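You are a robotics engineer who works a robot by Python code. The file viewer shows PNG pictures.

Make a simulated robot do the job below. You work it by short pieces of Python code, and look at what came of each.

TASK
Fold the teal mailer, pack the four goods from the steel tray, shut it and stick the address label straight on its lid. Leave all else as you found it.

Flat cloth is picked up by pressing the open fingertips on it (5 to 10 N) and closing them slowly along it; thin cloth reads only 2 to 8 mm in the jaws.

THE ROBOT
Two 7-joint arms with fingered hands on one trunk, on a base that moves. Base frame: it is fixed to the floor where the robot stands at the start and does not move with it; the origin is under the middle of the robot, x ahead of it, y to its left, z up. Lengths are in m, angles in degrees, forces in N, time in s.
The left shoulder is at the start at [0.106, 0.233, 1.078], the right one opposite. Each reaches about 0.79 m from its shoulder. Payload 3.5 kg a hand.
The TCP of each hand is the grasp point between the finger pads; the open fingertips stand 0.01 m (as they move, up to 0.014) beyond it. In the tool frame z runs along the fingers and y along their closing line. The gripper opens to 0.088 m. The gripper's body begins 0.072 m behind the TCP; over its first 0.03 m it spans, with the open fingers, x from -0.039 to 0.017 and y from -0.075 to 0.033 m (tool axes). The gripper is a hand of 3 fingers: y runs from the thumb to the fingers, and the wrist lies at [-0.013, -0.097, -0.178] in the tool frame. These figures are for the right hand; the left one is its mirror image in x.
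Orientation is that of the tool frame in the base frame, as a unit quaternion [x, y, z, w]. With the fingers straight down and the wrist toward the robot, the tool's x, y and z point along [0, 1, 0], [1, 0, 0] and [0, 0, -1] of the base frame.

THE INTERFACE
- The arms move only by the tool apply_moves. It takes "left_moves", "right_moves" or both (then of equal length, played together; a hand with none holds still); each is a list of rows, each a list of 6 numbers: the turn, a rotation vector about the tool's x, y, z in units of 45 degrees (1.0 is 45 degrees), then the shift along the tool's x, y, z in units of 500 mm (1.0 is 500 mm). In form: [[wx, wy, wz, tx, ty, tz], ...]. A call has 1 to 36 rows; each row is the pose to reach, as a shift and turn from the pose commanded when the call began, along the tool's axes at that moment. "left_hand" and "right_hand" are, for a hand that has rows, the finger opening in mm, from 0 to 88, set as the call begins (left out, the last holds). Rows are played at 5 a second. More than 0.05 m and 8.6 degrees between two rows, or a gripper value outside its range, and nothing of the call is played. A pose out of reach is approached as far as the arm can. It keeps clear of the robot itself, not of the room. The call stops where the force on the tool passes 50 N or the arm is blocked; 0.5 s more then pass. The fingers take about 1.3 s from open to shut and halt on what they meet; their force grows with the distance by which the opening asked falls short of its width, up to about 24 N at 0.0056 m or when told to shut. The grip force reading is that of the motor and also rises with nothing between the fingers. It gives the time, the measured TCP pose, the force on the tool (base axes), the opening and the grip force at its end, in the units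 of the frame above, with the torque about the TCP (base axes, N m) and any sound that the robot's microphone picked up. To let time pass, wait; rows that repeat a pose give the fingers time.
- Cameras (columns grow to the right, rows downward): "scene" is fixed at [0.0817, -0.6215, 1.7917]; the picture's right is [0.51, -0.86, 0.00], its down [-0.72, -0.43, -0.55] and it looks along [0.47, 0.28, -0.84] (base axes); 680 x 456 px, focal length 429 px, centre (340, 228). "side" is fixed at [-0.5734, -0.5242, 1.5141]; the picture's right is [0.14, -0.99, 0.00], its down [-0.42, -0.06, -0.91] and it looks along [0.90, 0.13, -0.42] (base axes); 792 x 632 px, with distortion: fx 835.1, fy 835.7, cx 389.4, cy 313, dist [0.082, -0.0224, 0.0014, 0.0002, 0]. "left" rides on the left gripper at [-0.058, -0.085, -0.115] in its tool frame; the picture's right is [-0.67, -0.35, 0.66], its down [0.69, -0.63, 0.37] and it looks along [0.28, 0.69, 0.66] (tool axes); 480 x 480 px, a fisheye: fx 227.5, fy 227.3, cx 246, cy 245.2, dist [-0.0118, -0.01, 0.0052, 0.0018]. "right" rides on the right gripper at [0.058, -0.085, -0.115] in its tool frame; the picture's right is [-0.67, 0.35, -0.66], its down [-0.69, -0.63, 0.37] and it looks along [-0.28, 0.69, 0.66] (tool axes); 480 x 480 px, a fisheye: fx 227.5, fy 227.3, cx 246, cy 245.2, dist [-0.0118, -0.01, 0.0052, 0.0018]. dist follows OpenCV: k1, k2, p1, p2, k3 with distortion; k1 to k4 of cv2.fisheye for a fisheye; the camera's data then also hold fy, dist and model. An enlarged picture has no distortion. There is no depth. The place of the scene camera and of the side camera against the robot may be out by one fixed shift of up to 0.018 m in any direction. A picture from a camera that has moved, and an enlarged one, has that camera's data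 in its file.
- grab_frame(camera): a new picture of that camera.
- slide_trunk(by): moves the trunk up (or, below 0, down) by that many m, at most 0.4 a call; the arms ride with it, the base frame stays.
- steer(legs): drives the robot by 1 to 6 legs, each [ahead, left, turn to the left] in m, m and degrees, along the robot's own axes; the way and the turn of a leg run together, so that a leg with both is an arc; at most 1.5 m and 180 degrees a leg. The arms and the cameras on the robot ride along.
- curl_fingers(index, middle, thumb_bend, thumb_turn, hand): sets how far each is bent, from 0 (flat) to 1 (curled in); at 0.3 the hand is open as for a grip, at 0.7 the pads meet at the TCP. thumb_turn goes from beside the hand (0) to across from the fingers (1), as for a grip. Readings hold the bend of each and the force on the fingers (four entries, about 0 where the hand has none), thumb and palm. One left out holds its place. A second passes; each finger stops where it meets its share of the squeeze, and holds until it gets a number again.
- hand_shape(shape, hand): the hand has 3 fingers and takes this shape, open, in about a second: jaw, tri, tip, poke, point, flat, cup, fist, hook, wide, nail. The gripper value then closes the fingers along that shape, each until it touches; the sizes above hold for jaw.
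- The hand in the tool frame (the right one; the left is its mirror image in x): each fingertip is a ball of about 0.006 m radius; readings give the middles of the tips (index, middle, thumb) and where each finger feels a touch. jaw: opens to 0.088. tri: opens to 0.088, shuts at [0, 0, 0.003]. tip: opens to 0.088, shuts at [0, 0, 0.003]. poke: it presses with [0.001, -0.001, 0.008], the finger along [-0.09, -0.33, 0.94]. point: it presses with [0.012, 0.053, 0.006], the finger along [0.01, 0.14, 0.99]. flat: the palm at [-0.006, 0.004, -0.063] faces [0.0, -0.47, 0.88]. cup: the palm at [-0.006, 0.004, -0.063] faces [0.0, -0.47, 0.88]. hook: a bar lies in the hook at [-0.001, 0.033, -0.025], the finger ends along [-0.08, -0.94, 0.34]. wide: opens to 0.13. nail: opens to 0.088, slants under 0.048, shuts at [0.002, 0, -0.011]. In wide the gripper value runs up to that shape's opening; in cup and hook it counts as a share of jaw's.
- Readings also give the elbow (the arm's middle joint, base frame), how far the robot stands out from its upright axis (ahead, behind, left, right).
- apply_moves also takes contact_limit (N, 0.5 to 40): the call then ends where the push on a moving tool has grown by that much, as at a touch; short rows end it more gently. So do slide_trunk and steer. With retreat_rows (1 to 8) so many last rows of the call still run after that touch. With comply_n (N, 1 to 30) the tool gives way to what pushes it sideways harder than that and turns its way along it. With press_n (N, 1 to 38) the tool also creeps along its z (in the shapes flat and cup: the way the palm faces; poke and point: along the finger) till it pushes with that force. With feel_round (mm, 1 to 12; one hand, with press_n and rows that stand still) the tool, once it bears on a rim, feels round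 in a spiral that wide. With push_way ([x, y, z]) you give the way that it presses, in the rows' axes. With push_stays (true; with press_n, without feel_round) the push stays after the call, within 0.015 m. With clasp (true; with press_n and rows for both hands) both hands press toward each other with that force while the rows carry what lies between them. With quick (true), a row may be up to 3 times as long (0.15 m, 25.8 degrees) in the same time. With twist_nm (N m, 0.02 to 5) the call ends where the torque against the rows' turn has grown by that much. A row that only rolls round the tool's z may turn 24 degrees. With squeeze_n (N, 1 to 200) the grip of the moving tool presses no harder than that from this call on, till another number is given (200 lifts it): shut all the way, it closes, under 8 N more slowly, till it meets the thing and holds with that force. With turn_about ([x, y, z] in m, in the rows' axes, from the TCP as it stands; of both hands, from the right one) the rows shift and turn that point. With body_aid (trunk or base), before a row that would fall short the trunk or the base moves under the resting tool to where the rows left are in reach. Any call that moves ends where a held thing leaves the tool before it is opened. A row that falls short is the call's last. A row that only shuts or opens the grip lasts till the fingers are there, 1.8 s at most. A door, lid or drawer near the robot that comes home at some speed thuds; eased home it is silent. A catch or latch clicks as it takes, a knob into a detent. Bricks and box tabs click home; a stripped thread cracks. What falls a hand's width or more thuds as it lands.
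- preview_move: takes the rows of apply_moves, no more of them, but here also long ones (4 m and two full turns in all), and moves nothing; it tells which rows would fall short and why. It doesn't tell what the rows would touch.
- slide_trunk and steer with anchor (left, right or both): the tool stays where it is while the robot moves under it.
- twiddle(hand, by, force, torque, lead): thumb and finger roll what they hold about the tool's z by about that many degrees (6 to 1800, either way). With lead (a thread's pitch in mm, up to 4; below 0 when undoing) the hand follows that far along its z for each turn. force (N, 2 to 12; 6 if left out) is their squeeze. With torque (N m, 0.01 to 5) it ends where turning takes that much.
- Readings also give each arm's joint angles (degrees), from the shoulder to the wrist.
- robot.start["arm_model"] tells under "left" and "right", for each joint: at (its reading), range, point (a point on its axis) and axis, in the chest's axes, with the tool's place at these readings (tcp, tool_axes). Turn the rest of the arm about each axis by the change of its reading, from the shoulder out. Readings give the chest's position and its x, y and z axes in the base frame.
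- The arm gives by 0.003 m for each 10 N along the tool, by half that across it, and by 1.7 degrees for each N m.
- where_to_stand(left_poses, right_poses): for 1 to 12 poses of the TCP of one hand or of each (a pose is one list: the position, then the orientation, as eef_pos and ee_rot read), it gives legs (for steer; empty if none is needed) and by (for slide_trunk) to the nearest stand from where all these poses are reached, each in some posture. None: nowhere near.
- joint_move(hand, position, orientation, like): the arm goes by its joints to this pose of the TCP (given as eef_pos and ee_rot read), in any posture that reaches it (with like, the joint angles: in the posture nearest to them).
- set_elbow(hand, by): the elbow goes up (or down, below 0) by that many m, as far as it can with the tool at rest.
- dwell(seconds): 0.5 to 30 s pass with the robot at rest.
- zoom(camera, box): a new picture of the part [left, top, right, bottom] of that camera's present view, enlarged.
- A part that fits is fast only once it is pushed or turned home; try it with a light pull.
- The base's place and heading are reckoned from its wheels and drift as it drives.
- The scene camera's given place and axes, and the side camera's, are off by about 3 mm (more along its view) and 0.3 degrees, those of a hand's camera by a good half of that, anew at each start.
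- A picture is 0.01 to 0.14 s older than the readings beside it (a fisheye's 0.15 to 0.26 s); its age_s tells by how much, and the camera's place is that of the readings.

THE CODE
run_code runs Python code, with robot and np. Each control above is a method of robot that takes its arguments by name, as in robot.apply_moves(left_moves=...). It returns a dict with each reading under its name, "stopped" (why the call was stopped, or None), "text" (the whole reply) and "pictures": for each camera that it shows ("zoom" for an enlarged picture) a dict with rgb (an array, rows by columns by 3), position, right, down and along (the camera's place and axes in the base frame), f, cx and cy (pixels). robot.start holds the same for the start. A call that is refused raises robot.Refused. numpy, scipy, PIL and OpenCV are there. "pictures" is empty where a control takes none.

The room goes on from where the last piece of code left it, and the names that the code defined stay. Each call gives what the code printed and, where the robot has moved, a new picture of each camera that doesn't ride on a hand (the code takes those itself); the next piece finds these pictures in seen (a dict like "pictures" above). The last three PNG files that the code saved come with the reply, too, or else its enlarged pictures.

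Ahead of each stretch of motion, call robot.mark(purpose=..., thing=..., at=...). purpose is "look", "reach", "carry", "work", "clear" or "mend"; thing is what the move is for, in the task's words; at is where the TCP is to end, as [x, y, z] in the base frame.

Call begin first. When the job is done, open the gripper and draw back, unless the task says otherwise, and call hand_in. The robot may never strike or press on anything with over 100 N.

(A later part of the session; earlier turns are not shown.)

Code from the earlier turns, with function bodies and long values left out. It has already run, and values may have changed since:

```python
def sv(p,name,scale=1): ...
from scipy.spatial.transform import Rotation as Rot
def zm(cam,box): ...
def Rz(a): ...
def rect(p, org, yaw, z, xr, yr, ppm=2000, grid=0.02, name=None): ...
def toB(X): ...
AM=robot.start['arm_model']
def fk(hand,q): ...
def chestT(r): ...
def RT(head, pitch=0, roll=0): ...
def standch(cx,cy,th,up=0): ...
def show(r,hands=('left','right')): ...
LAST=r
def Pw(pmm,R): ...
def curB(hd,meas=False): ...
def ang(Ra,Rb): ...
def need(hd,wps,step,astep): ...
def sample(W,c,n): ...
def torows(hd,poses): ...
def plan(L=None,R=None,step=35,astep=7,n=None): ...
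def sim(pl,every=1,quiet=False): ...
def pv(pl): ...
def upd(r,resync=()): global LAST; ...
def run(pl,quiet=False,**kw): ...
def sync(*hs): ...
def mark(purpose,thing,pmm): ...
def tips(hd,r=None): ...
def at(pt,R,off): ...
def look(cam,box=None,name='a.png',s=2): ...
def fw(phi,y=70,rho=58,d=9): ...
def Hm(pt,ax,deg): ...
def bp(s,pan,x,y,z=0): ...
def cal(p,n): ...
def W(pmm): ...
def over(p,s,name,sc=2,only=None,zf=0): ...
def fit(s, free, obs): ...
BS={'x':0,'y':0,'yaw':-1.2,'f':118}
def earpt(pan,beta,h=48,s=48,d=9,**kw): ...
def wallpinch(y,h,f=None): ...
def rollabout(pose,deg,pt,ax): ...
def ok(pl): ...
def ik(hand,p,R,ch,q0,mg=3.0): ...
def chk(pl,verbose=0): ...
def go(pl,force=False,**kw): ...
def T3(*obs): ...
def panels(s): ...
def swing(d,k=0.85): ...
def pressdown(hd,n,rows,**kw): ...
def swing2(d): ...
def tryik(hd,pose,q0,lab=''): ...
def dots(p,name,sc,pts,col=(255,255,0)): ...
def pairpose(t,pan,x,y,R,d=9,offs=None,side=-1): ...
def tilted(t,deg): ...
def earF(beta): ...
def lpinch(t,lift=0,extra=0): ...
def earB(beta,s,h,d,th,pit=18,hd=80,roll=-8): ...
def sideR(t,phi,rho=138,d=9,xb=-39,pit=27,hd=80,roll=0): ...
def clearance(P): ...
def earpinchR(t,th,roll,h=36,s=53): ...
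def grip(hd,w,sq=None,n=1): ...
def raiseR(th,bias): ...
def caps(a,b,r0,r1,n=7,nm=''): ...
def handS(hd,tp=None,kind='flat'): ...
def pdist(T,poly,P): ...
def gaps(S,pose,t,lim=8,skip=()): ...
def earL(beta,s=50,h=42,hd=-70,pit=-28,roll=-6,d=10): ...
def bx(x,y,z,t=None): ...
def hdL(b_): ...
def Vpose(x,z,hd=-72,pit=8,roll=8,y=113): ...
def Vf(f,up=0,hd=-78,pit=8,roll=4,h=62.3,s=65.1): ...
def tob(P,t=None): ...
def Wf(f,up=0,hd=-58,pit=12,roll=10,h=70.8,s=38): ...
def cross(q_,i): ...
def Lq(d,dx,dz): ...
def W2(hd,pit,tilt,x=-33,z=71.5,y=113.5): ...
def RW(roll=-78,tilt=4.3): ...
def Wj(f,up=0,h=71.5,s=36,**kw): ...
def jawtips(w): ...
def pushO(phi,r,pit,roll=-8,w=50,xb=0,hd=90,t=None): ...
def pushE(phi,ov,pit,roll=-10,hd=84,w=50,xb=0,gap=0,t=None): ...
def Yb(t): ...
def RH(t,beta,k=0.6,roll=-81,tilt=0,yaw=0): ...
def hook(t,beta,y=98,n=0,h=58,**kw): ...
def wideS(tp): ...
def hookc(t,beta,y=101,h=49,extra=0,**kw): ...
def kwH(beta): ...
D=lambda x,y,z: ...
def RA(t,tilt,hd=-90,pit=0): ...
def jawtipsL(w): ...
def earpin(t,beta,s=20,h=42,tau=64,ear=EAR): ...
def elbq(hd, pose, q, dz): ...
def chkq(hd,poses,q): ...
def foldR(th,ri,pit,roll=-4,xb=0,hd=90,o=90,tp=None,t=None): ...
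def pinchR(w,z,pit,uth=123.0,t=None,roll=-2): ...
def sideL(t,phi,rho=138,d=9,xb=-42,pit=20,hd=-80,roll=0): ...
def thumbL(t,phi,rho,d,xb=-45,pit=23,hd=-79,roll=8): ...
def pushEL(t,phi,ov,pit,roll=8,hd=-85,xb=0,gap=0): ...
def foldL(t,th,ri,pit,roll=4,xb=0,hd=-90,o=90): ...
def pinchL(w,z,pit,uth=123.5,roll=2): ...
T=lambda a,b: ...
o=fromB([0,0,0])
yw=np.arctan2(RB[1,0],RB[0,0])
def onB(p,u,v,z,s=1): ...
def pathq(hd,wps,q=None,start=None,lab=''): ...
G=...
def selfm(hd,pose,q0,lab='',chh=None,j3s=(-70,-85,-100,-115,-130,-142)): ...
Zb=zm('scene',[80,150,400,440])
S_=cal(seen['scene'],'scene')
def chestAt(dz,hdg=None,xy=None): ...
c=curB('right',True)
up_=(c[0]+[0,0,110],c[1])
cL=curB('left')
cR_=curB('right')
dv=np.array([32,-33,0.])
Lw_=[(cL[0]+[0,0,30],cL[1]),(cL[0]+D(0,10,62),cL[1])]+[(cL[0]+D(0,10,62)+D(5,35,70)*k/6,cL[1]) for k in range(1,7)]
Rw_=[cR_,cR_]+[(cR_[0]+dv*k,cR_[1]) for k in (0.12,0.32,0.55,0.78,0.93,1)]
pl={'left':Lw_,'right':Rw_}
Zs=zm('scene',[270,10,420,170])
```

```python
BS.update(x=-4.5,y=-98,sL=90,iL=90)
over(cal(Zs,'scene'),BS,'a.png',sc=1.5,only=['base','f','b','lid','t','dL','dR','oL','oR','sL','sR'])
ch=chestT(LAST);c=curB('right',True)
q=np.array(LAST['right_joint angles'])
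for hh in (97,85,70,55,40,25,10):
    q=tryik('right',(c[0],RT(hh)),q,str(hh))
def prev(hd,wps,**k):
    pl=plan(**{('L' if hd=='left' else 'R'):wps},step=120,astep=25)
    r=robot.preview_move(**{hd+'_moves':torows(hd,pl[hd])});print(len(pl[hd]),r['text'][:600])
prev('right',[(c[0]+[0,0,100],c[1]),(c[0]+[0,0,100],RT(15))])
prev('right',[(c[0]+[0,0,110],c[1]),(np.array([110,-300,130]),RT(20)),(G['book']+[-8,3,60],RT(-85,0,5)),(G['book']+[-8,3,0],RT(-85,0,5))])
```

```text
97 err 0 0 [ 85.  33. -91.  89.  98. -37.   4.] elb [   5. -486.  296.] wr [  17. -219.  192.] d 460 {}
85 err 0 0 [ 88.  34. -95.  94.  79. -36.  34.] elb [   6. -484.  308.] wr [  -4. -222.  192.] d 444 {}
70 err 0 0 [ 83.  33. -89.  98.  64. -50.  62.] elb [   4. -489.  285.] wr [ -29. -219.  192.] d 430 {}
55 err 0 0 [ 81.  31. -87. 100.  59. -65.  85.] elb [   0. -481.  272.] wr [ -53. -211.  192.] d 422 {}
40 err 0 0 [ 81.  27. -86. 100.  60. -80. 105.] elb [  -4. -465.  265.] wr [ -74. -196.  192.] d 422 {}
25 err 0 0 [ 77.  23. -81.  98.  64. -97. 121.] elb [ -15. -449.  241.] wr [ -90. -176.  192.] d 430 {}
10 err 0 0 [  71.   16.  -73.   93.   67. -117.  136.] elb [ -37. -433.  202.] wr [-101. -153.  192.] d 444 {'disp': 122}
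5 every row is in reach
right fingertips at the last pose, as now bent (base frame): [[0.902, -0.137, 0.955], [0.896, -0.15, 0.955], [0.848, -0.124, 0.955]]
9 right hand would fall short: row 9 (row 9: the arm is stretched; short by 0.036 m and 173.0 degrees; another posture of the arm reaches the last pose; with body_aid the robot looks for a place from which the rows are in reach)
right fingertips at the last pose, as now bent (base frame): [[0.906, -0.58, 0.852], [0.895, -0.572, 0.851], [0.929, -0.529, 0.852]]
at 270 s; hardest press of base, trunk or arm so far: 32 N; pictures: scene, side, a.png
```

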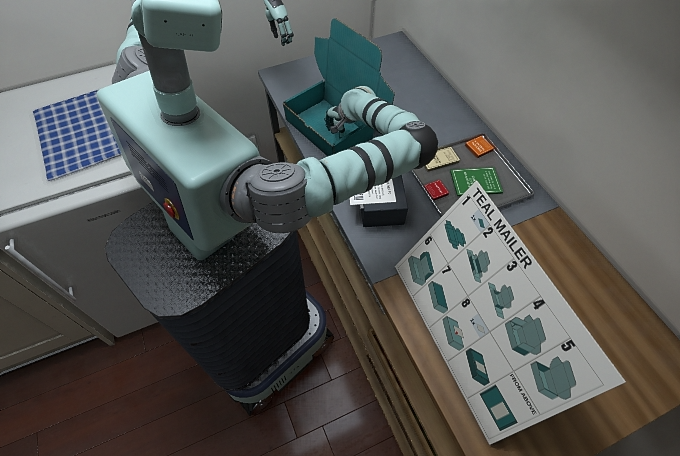

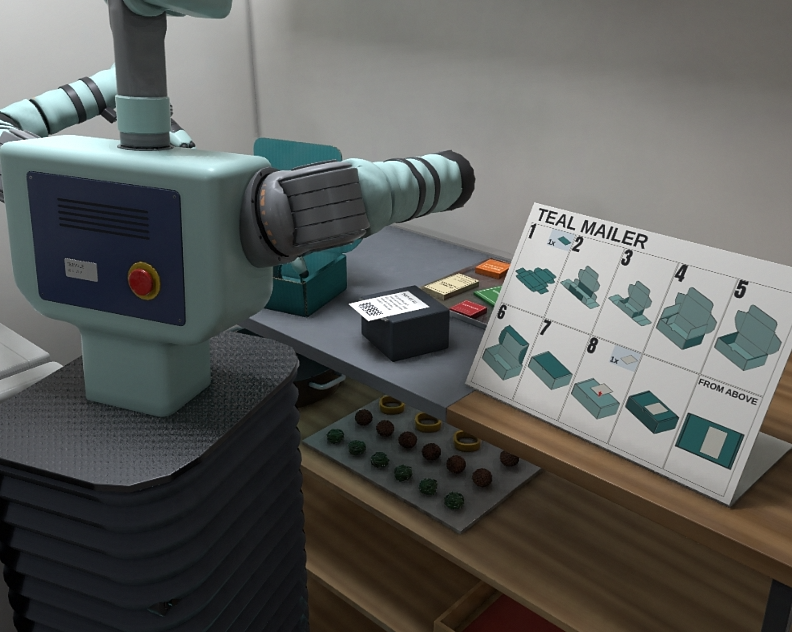

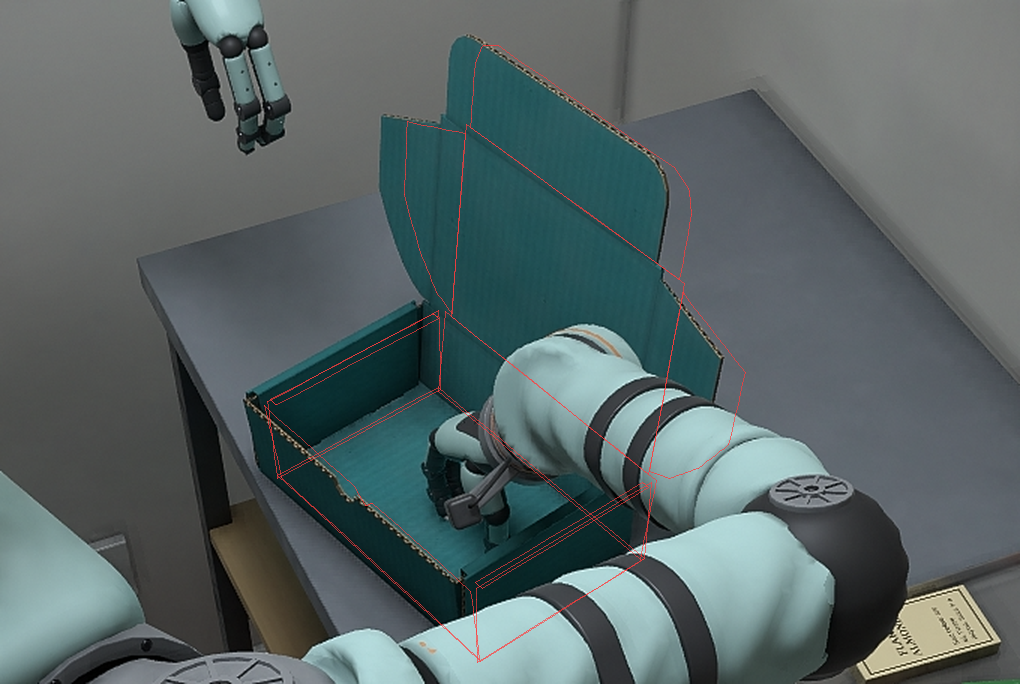

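```python
As=cal(Zs,'scene')
BS=fit(BS,['x','y','yaw','lid'],[(As,1.5,'dL',261,166,0,380,190),(As,1.5,'lid',288.5,105.5,0,443,120),(As,1.5,'lid',288.5,-105.5,0,661,268),(As,1.5,'lid',142.5,105.5,0,424,304)][1:]+[(As,1.5,'base',74.5,107.5,0,421,382)])
print(panels(BS)['dL'][1],panels(BS)['t'][1],panels(BS)['lid'][1])
c=curB('right')
wp=[(c[0]+[0,0,60],c[1]),(c[0]+[-3,-10,115],RT(92)),(np.array([15,-260,150]),RT(58)),(np.array([130,-365,160]),RT(10))]
pl=plan(R=wp)
S=handS('right',jawtips(88),'jaw')
for p in pl['right'][1:]: print(p[0].round(),gaps(S,p,BS,20))
print(chk(pl),ok(pl))
```

```text
{'x': -15.5, 'y': -81.7, 'yaw': 16.1, 'lid': -0.3} res [4.1 0.3 2.8 1. ]
[(145, 105.5), (152, 124), (175, 146), (207, 166), (261, 166), (282, 105.5)] [(288.5, -101), (288.5, 101), (332, 101), (346, 95), (352, 81), (352, -81), (346, -95), (332, -101)] [(142.5, -105.5), (142.5, 105.5), (288.5, 105.5), (288.5, -105.5)]
[  -8. -127.   78.] {'efR:thumb': 15, 'oR:thumb': 13, 'sR:thumb': 8, 'iR:thumb': 7}
[ -10. -133.  111.] {}
[  -8. -147.  130.] {}
[  -3. -171.  134.] {}
[   2. -195.  138.] {}
[   7. -219.  143.] {}
[  12. -243.  147.] {}
[  20. -264.  150.] {}
[  35. -279.  152.] {}
[  51. -293.  153.] {}
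[  67. -307.  155.] {}
[  83. -322.  156.] {}
[  98. -336.  157.] {}
[ 114. -351.  159.] {}
[ 130. -365.  160.] {}
right n 16 err 0.0 margin 18 (4, 8) maxstep 12 end q [103.  73. -98. 117.  82. -75. 108.] elb [ -34. -658.  426.] {}
True True
at 270 s; hardest press of base, trunk or arm so far: 32 N; pictures: scene, side
```

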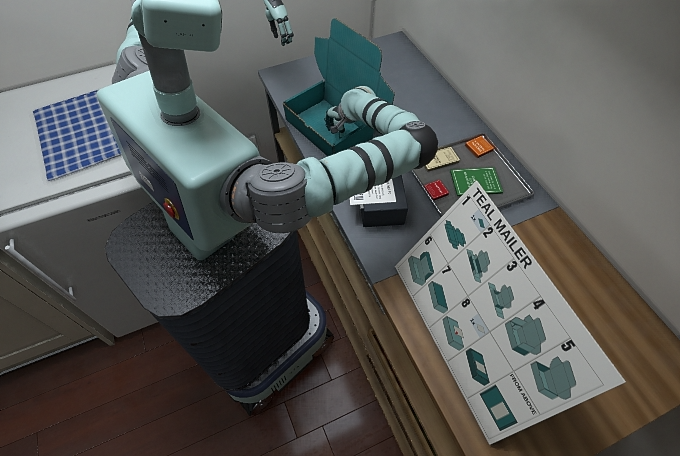

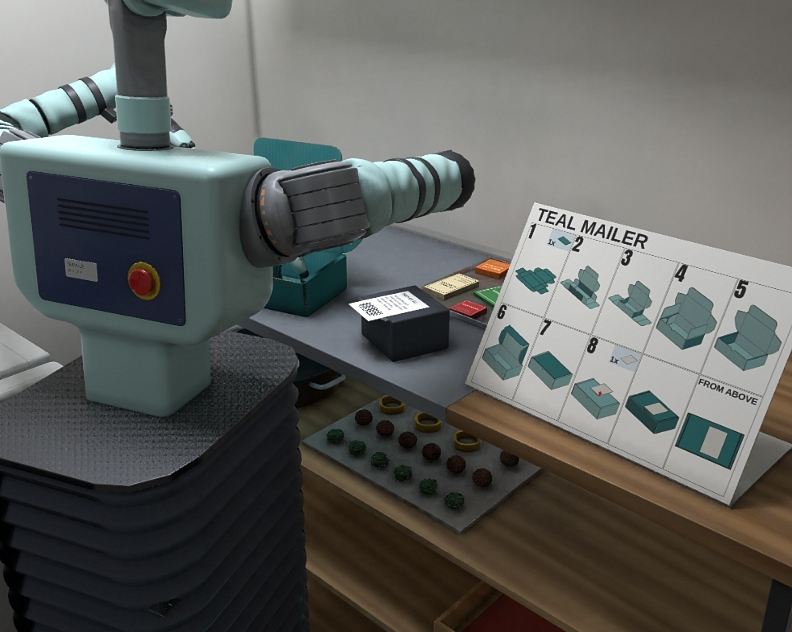

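```python
wp=[(c[0]+[0,0,60],c[1]),(c[0]+[-3,-6,115],RT(93)),(np.array([25,-240,145]),RT(58)),(np.array([140,-335,150]),RT(5)),(np.array([250,-425,150]),RT(-55,0,3))]
pl=plan(R=wp,step=40,astep=8)
print([gaps(S,p,BS,15) for p in pl['right'][2:12]])
g_=chk(pl);o_=ok(pl)
if g_ and o_:
    mark('reach','recipe booklet in the steel tray',wp[-1][0]+[18,-20,-135])
    r=run(pl);sync('right')
    r=robot.slide_trunk(by=-0.05);upd(r,('left','right'));show(r)
    r=robot.hand_shape(shape='wide',hand='right');upd(r);print(r['right_fingertips'],r['right_gripper_width'],r['chest position'])
    Hr=robot.grab_frame(camera='right')['pictures']['right'];sv(Hr,'a.png',2)
```

```text
[{}, {}, {}, {}, {}, {}, {}, {}, {}, {}]
right n 22 err 0.0 margin 22 (7, 21) maxstep 14 end q [ 105.   54. -108.   76.  109.  -99.  150.] elb [  -2. -565.  416.] {}
  ! right off by 6.1 mm 0.2 deg
t 274.8 stopped: None
  right B mm [ 248.9 -423.7  144.1] F [-0.3 -0.6  0.3] w 45.7 g 0.0 elb [   1. -567.  422.] q [ 107.   55. -111.   79.  110.  -98.  152.]
   right joints allow a turn about the tool's z of: [40.0, -170.0] | hardest press of base, trunk or arm so far: 32 N | stops so far: 1
t 276.0 stopped: None
  left B mm [-75.7 105.  157.3] F [ 0.5  0.2 -1.2] w 28.9 g 0.1 elb [-372.  216.  264.] q [  62.   76.  -34.   93.  154. -106.  -28.]
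  right B mm [ 248.3 -426.    95.4] F [ 0.4  0.5 -0.9] w 45.7 g 0.1 elb [  14. -584.  361.] q [ 106.   60. -104.   84.  108. -105.  157.]
   hardest press of base, trunk or arm so far: 32 N | stops so far: 1
[[0.0049, 0.0703, -0.0113], [-0.0092, 0.07, -0.0099], [-0.0008, -0.0703, -0.0124]] 0.1275 [0.4341, -0.0668, 1.1245]
at 277 s; hardest press of base, trunk or arm so far: 32 N; pictures: scene, side, a.png
```

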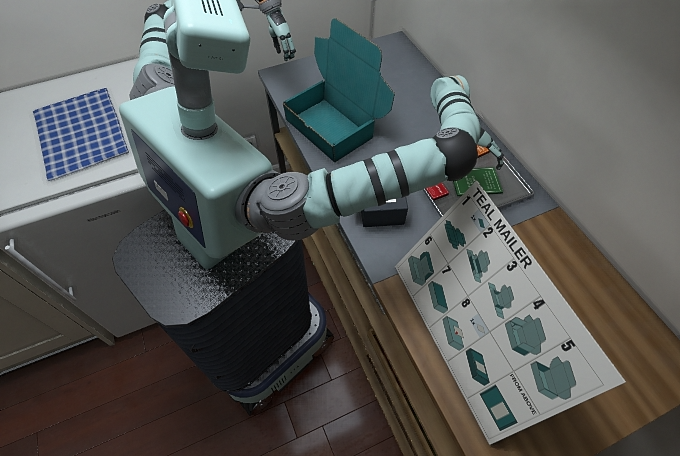

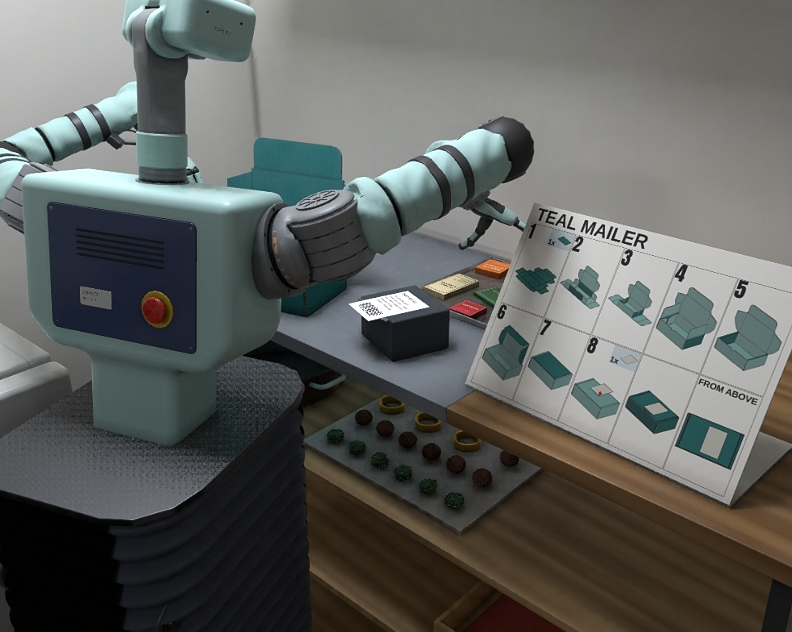

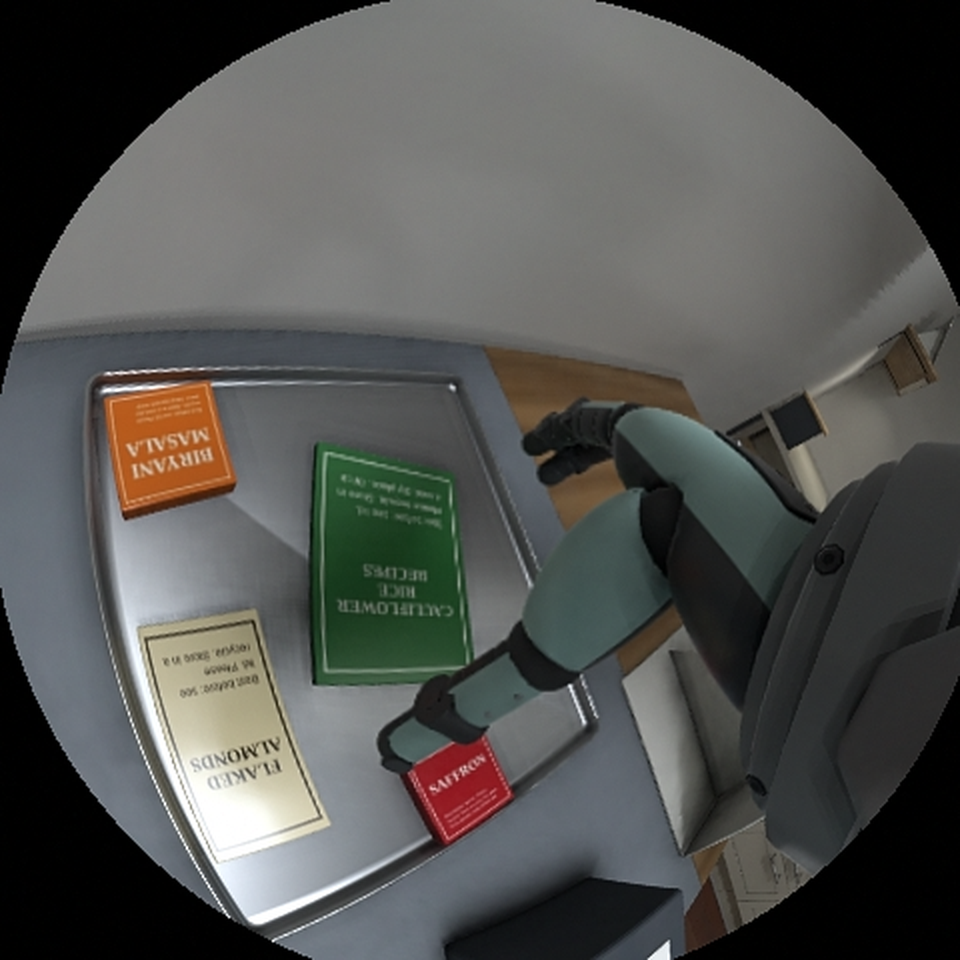

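```python
Zh=zm('right',[30,170,270,440]);sv(Zh,'a.png',2)
Zh['rgb'].shape
rect(Hr,o,yw,o[2]+0.017,(0.10,0.43),(-0.57,-0.27),ppm=2500,name='b.png')
Zsd=zm('side',[440,270,520,334]);sv(Zsd,'c.png')
print(toB(Hr['position'])*1000)
```

```text
[ 243.3062 -325.6287  211.2   ]
at 277 s; hardest press of base, trunk or arm so far: 32 N; pictures: a.png, b.png, c.png
```

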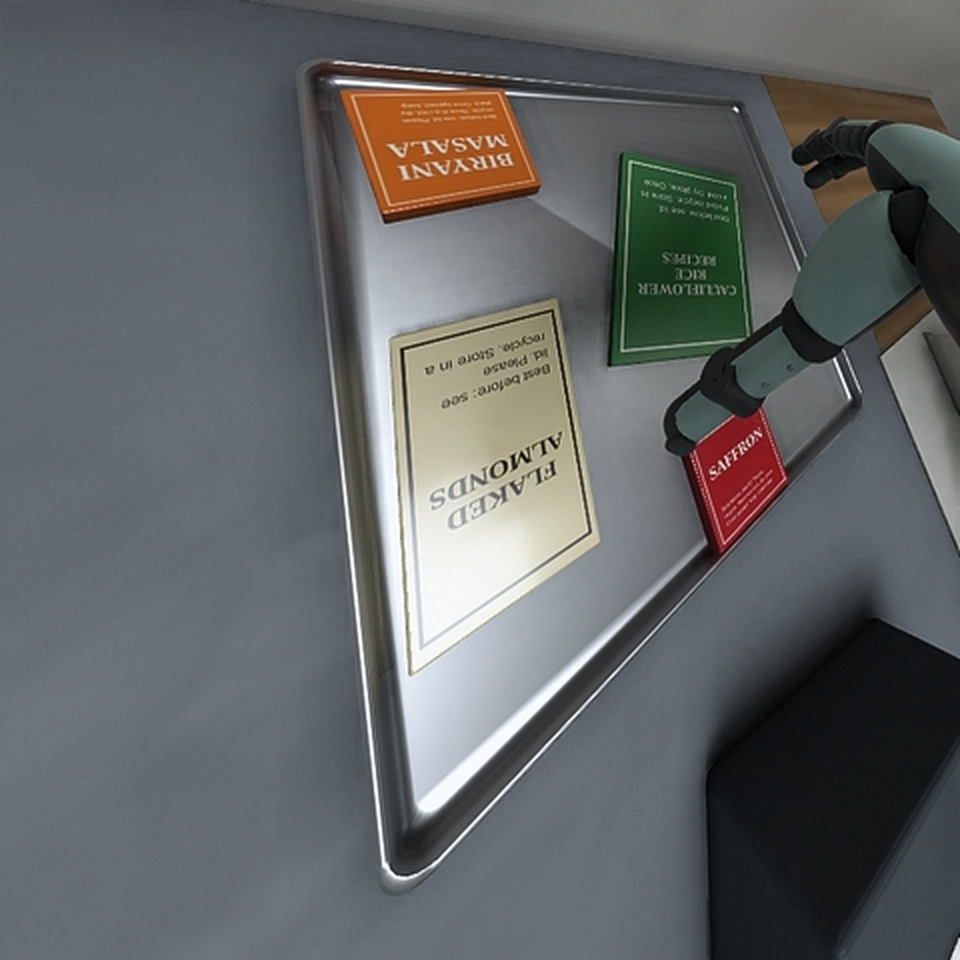

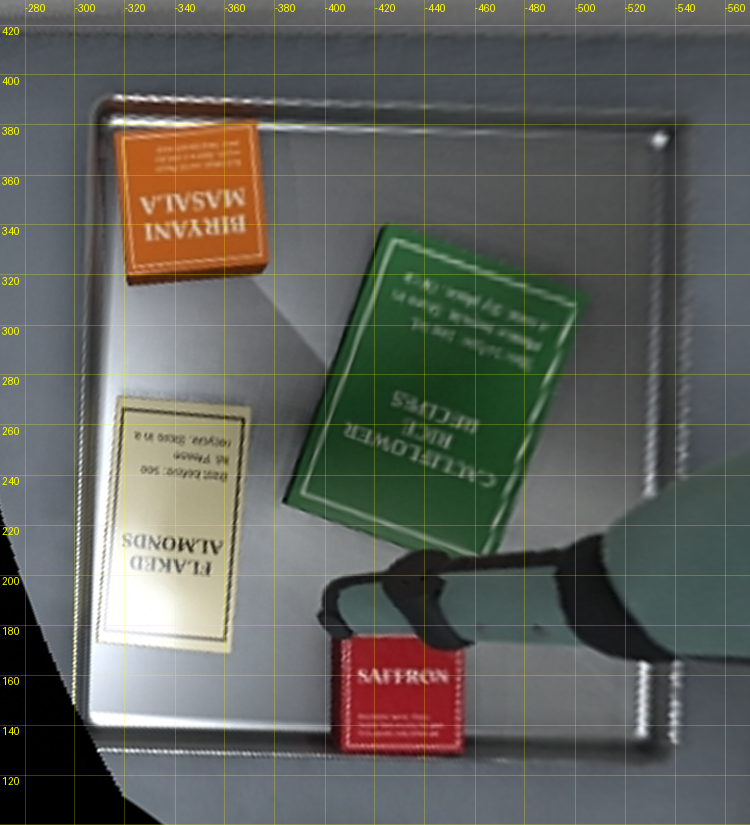

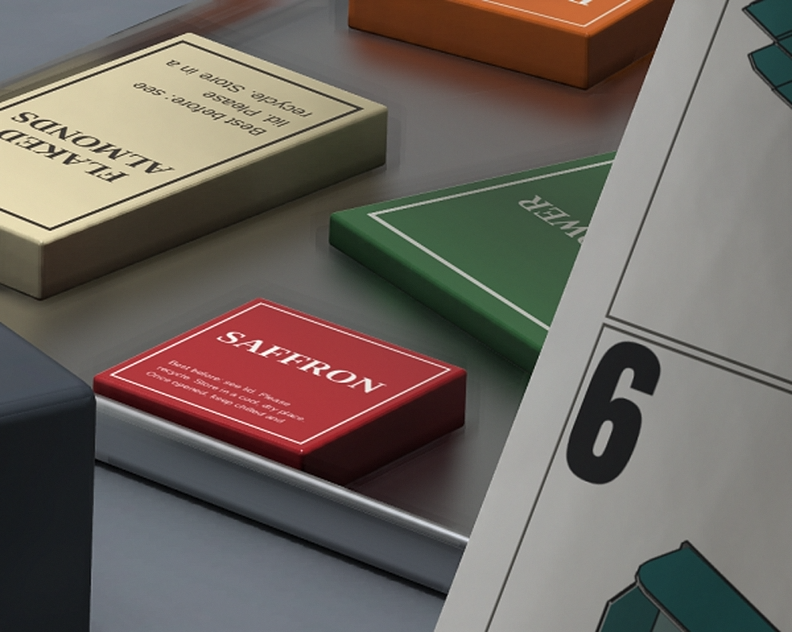

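```python
ch=chestT(LAST);c=curB('right')
Cb=np.array([271,-447,0.])
for hh,ro in [(-90,0),(-95,0),(-100,0),(-105,0)]:
    R=RT(hh,0.8,ro);wp=[(Cb+[0,0,35],R),(Cb+[0,0,5],R)]
    pl=plan(R=wp);print(hh,end=' ');chk(pl);print(ok(pl))
```

```text
-90 right n 6 err 0.0 margin 3 (7, 4) maxstep 10 end q [  97.   37. -116.   43.  132. -109.  168.] elb [  28. -485.  285.] {'card': 104}
True
-95 right n 7 err 0.0 margin 3 (7, 4) maxstep 11 end q [  98.   33. -124.   36.  142. -110.  167.] elb [  25. -467.  280.] {'card': 105}
True
-100 right n 8 err 0.0 margin 3 (7, 4) maxstep 12 end q [  97.   29. -132.   27.  153. -112.  167.] elb [  21. -449.  266.] {'card': 106}
True
-105 right n 8 err 1.7 margin 3 (4, 6) maxstep 36 end q [  92.   24. -130.   11.  158. -121.  169.] elb [  12. -432.  232.] {'card': 107}
right hand would fall short: row 8 (row 8: the arm is stretched; short by 0.007 m and 0.0 degrees; the last pose is in reach with the trunk moved by -0.1 m; with body_aid the robot looks for a place from which the rows are in reach)
right fingertips at the last pose, as now bent (base frame): [[0.869, -0.606, 0.866], [0.86, -0.596, 0.865], [0.972, -0.511, 0.865]]
False
at 277 s; hardest press of base, trunk or arm so far: 32 N; pictures: scene, side
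```

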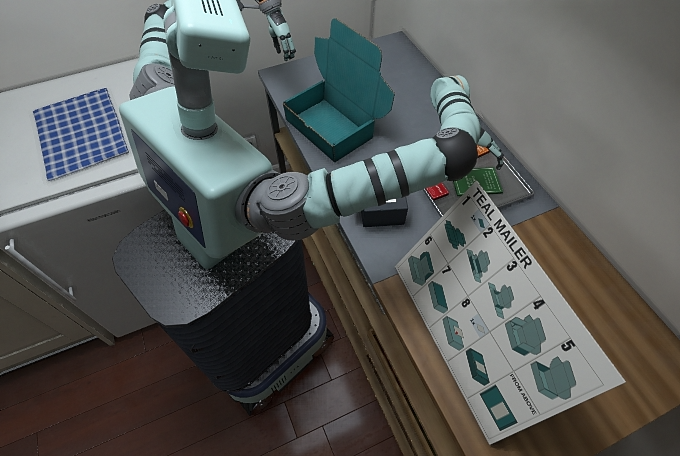

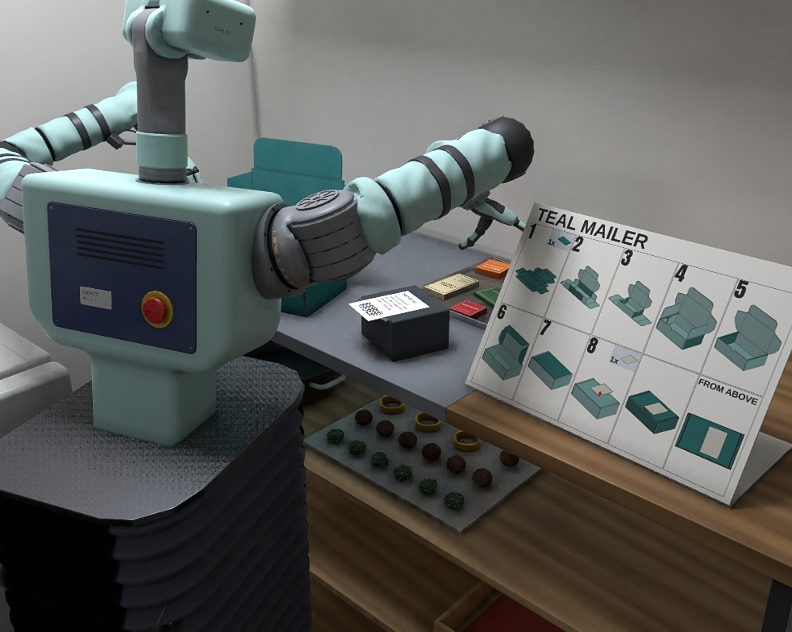

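```python
Rg=RT(-96,0.8,0)
pl=plan(R=[(Cb+[-2,2,50],RT(-90,0.8,0)),(Cb+[0,0,22],Rg)],step=25,astep=6)
chk(pl)
if ok(pl):
    mark('reach','recipe booklet',Cb+[0,0,6])
    r=run(pl,right_hand=112)
    print(r['right_fingertips'],tips('right'))
    Hr=robot.grab_frame(camera='right')['pictures']['right'];sv(Hr,'a.png',2)
    rect(Hr,o,yw,o[2]+0.0105,(0.17,0.38),(-0.55,-0.35),ppm=4000,grid=0.01,name='b.png')
```

```text
right n 7 err 0.0 margin 3 (7, 4) maxstep 10 end q [ 100.   34. -124.   37.  143. -112.  169.] elb [  26. -469.  291.] {'card': 106}
  ! right off by 2.7 mm 0.7 deg
t 279.4 stopped: None
  right B mm [ 271.7 -446.1   19.5] F [-0.2 -0.  -0.2] w 112.2 g 0.0 elb [  26. -482.  282.] q [  98.   37. -113.   39.  136. -117.  173.]
   right joints allow a turn about the tool's z of: [10.0, -120.0] | hardest press of base, trunk or arm so far: 32 N | stops so far: 1
[[0.0046, 0.0612, -0.0045], [-0.0088, 0.0616, -0.0038], [-0.0002, -0.0616, -0.0043]] [[ 270.4758 -507.3729   25.1445]
 [ 257.0931 -506.5148   24.5295]
 [ 277.3111 -384.6951   22.6207]]
at 279 s; hardest press of base, trunk or arm so far: 32 N; pictures: scene, side, a.png, b.png
```

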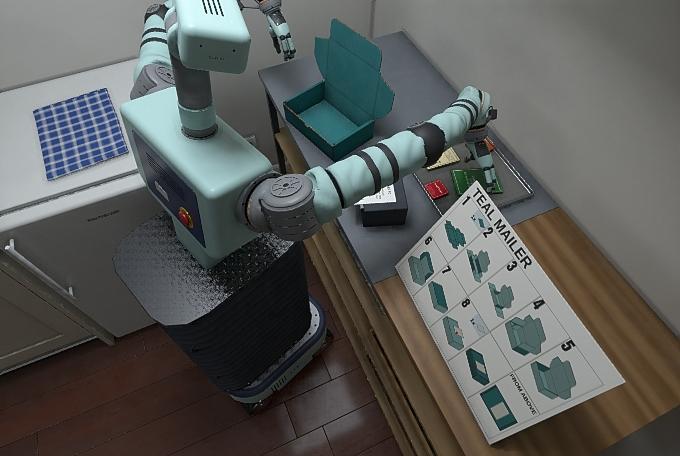

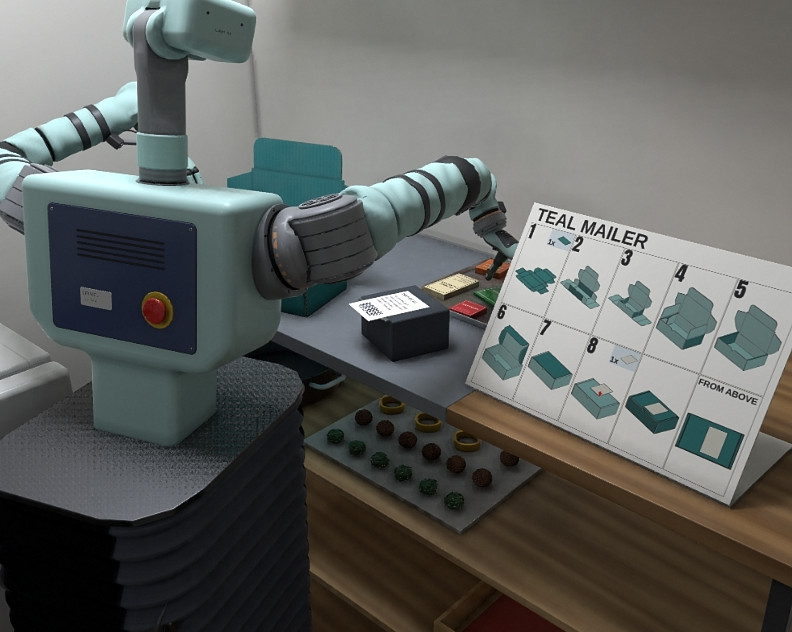

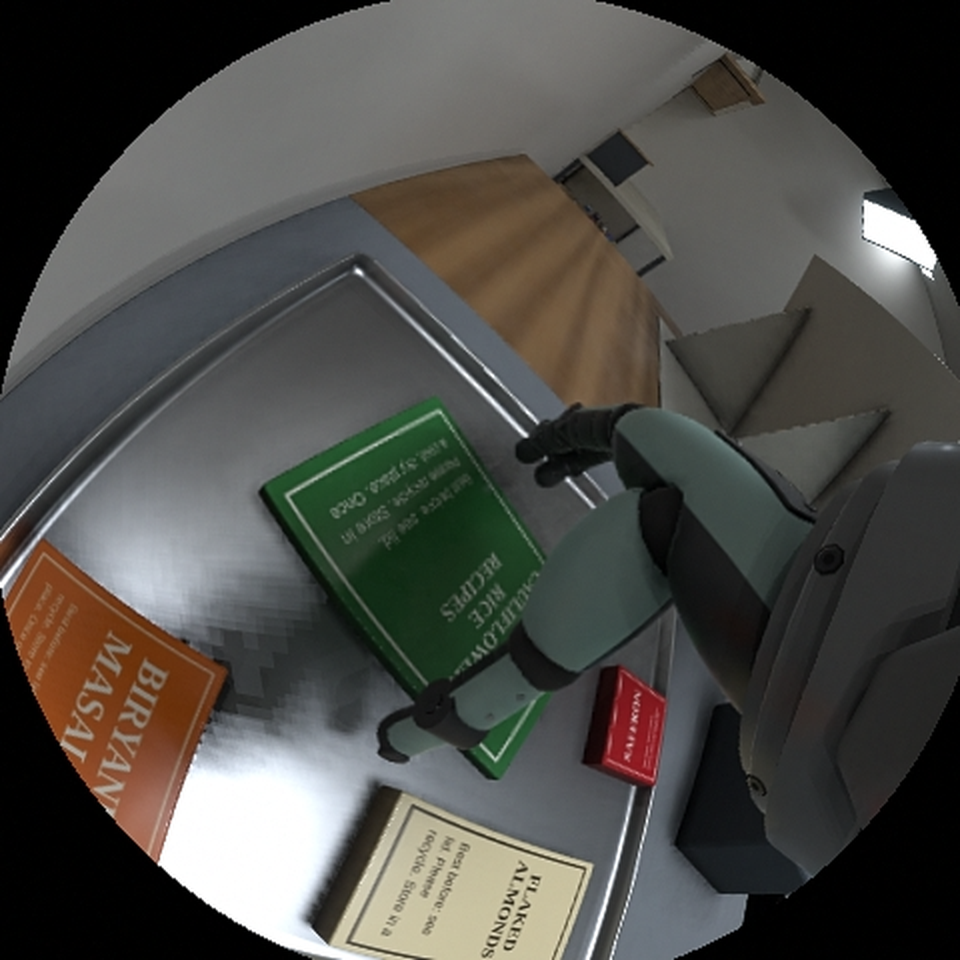

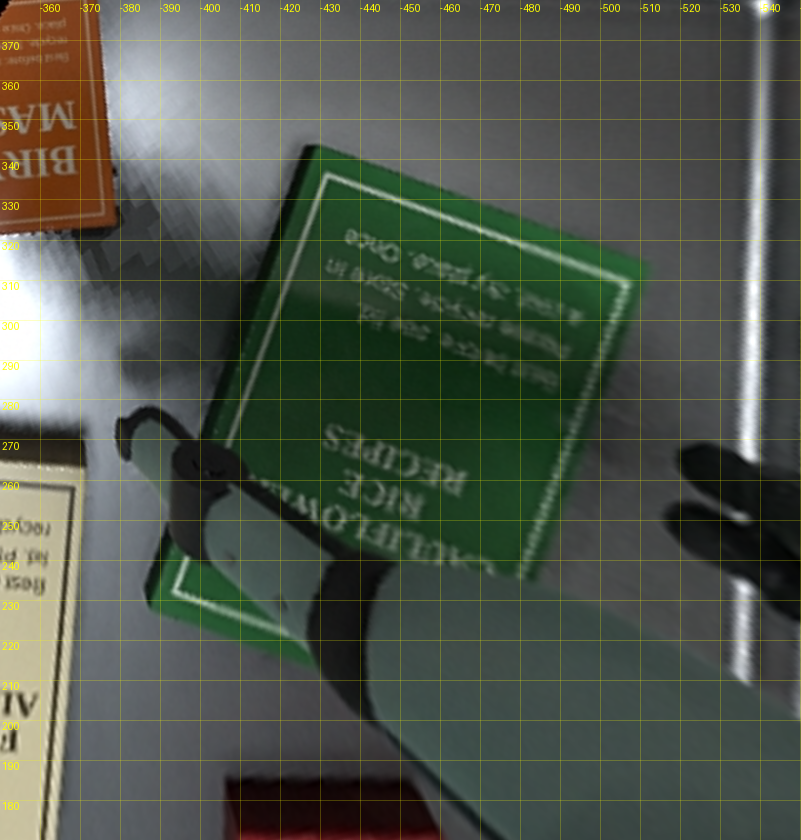

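```python
c=curB('right');Rg=RT(-95,-0.2,0)
p0=c[0]+[0,-3.5,0]
pl={'right':[(p0+[0,0,-z],Rg) for z in (5,9,12,14,16,18,20)]}
r=run(pl,contact_limit=2)
print(r['right_finger forces'],tips('right'))
```

```text
t 281.3 stopped: stopped in row 7 (right hand): the force on the tool changed by as much as was asked; the commanded pose now lies on the row's line, as far along as the tool got
  right B mm [ 272.3 -450.4    5. ] F [ 0.1 -0.1  0.7] w 112.1 g 0.0 elb [  29. -487.  278.] q [  97.   37. -113.   40.  134. -114.  172.]
   right joints allow a turn about the tool's z of: [10.0, -120.0] | hardest press of base, trunk or arm so far: 32 N | stops so far: 1 | stopped in row 7 (right hand): the force on the tool changed by as much as was asked; the commanded pose now lies on the row's line, as far along as the tool got
[0.0, 0.2, 0.1, 0.0, 0.0, 0.1] [[ 271.6159 -511.7591    9.533 ]
 [ 258.2301 -510.999     8.8585]
 [ 277.4542 -389.0042    9.2584]]
at 281 s; hardest press of base, trunk or arm so far: 32 N; pictures: scene, side
```

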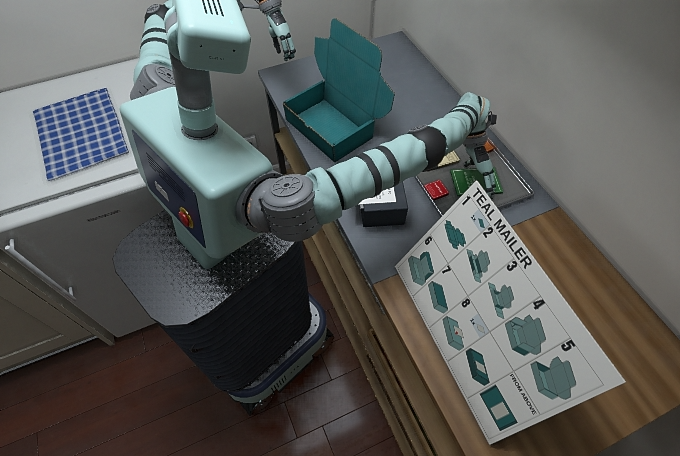

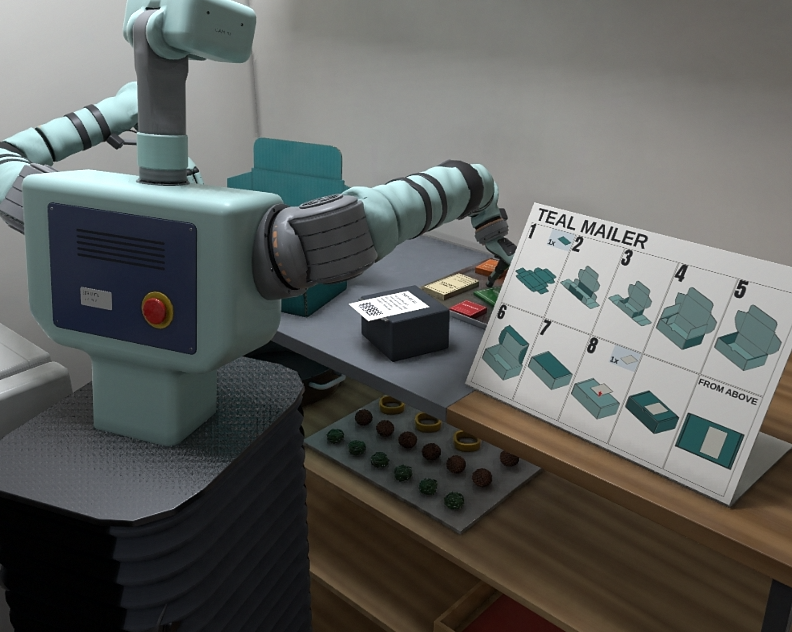

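```python
c=curB('right')
run({'right':[(c[0]+[0,0,3.3],c[1])]},quiet=True)
r=grip('right',0,12);show(r,('right',));print(r['right_fingertips'],tips('right'),r['right_touch'])
Hr=robot.grab_frame(camera='right')['pictures']['right'];sv(Hr,'a.png',2)
```

```text
t 283.3 right w 94.4 [0.4, 6.0, 0.1, 0.0, 0.2, 0.1] None
t 283.3 stopped: None
  right B mm [ 271.9 -450.2   10.9] F [ 0.1 -2.   7.4] w 94.4 g 0.0 elb [  27. -489.  283.] q [  97.   37. -113.   40.  134. -115.  172.]
   right joints allow a turn about the tool's z of: [10.0, -120.0] | hardest press of base, trunk or arm so far: 32 N | stops so far: 1
[[0.0055, 0.0505, 0.0022], [-0.0093, 0.055, 0.0017], [-0.0007, -0.0573, -0.0022]] [[ 272.9396 -500.9908    9.3406]
 [ 257.8003 -504.1588    9.8925]
 [ 276.2923 -393.0177   12.375 ]] [[0.0059, 0.0448, 0.0018], [-0.0083, 0.0578, 0.0085], None]
at 283 s; hardest press of base, trunk or arm so far: 32 N; pictures: scene, side, a.png
```

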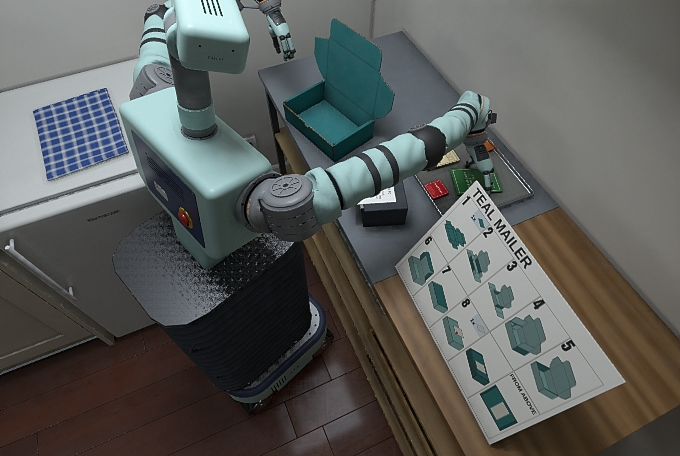

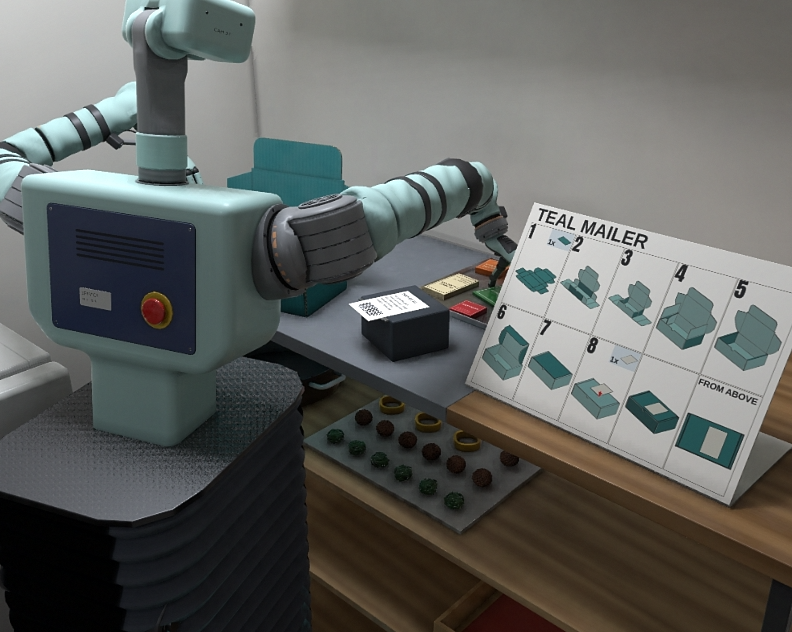

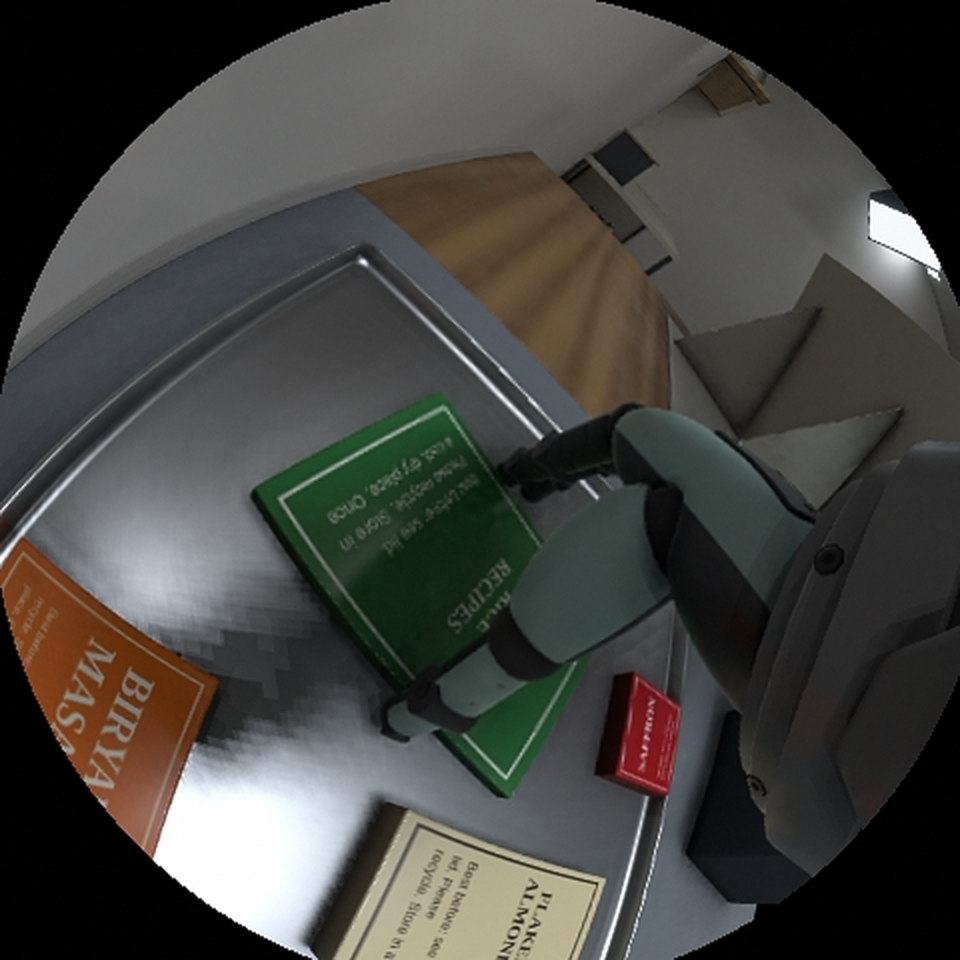

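```python
r=robot.dwell(seconds=0.5);upd(r);show(r,('right',));print(r['right_fingertips'],tips('right'),r['right_touch'],r['right_finger forces'],r['right_bend'])
Zh=zm('right',[150,190,310,400]);sv(Zh,'a.png',2)
```

```text
t 283.8 stopped: None
  right B mm [ 271.8 -450.2   10.9] F [-0.4 -1.9  5.8] w 94.4 g 10.5 elb [  29. -487.  281.] q [  97.   37. -113.   40.  134. -115.  172.]
   hardest press of base, trunk or arm so far: 32 N | stops so far: 1
[[0.0055, 0.0505, 0.0022], [-0.0093, 0.055, 0.0017], [-0.0007, -0.0573, -0.0022]] [[ 272.855  -501.0516    9.4634]
 [ 257.7164 -504.2181   10.0446]
 [ 276.2127 -393.0714   12.229 ]] [[0.0066, 0.0451, 0.0022], [-0.0073, 0.0582, 0.0074], [-0.001, -0.0508, -0.0015]] [0.7, 5.6, 0.0, 0.1, 0.2, 0.0] [0.3, 0.27, 0.08, 0.98]
at 284 s; hardest press of base, trunk or arm so far: 32 N; pictures: scene, side, a.png
```

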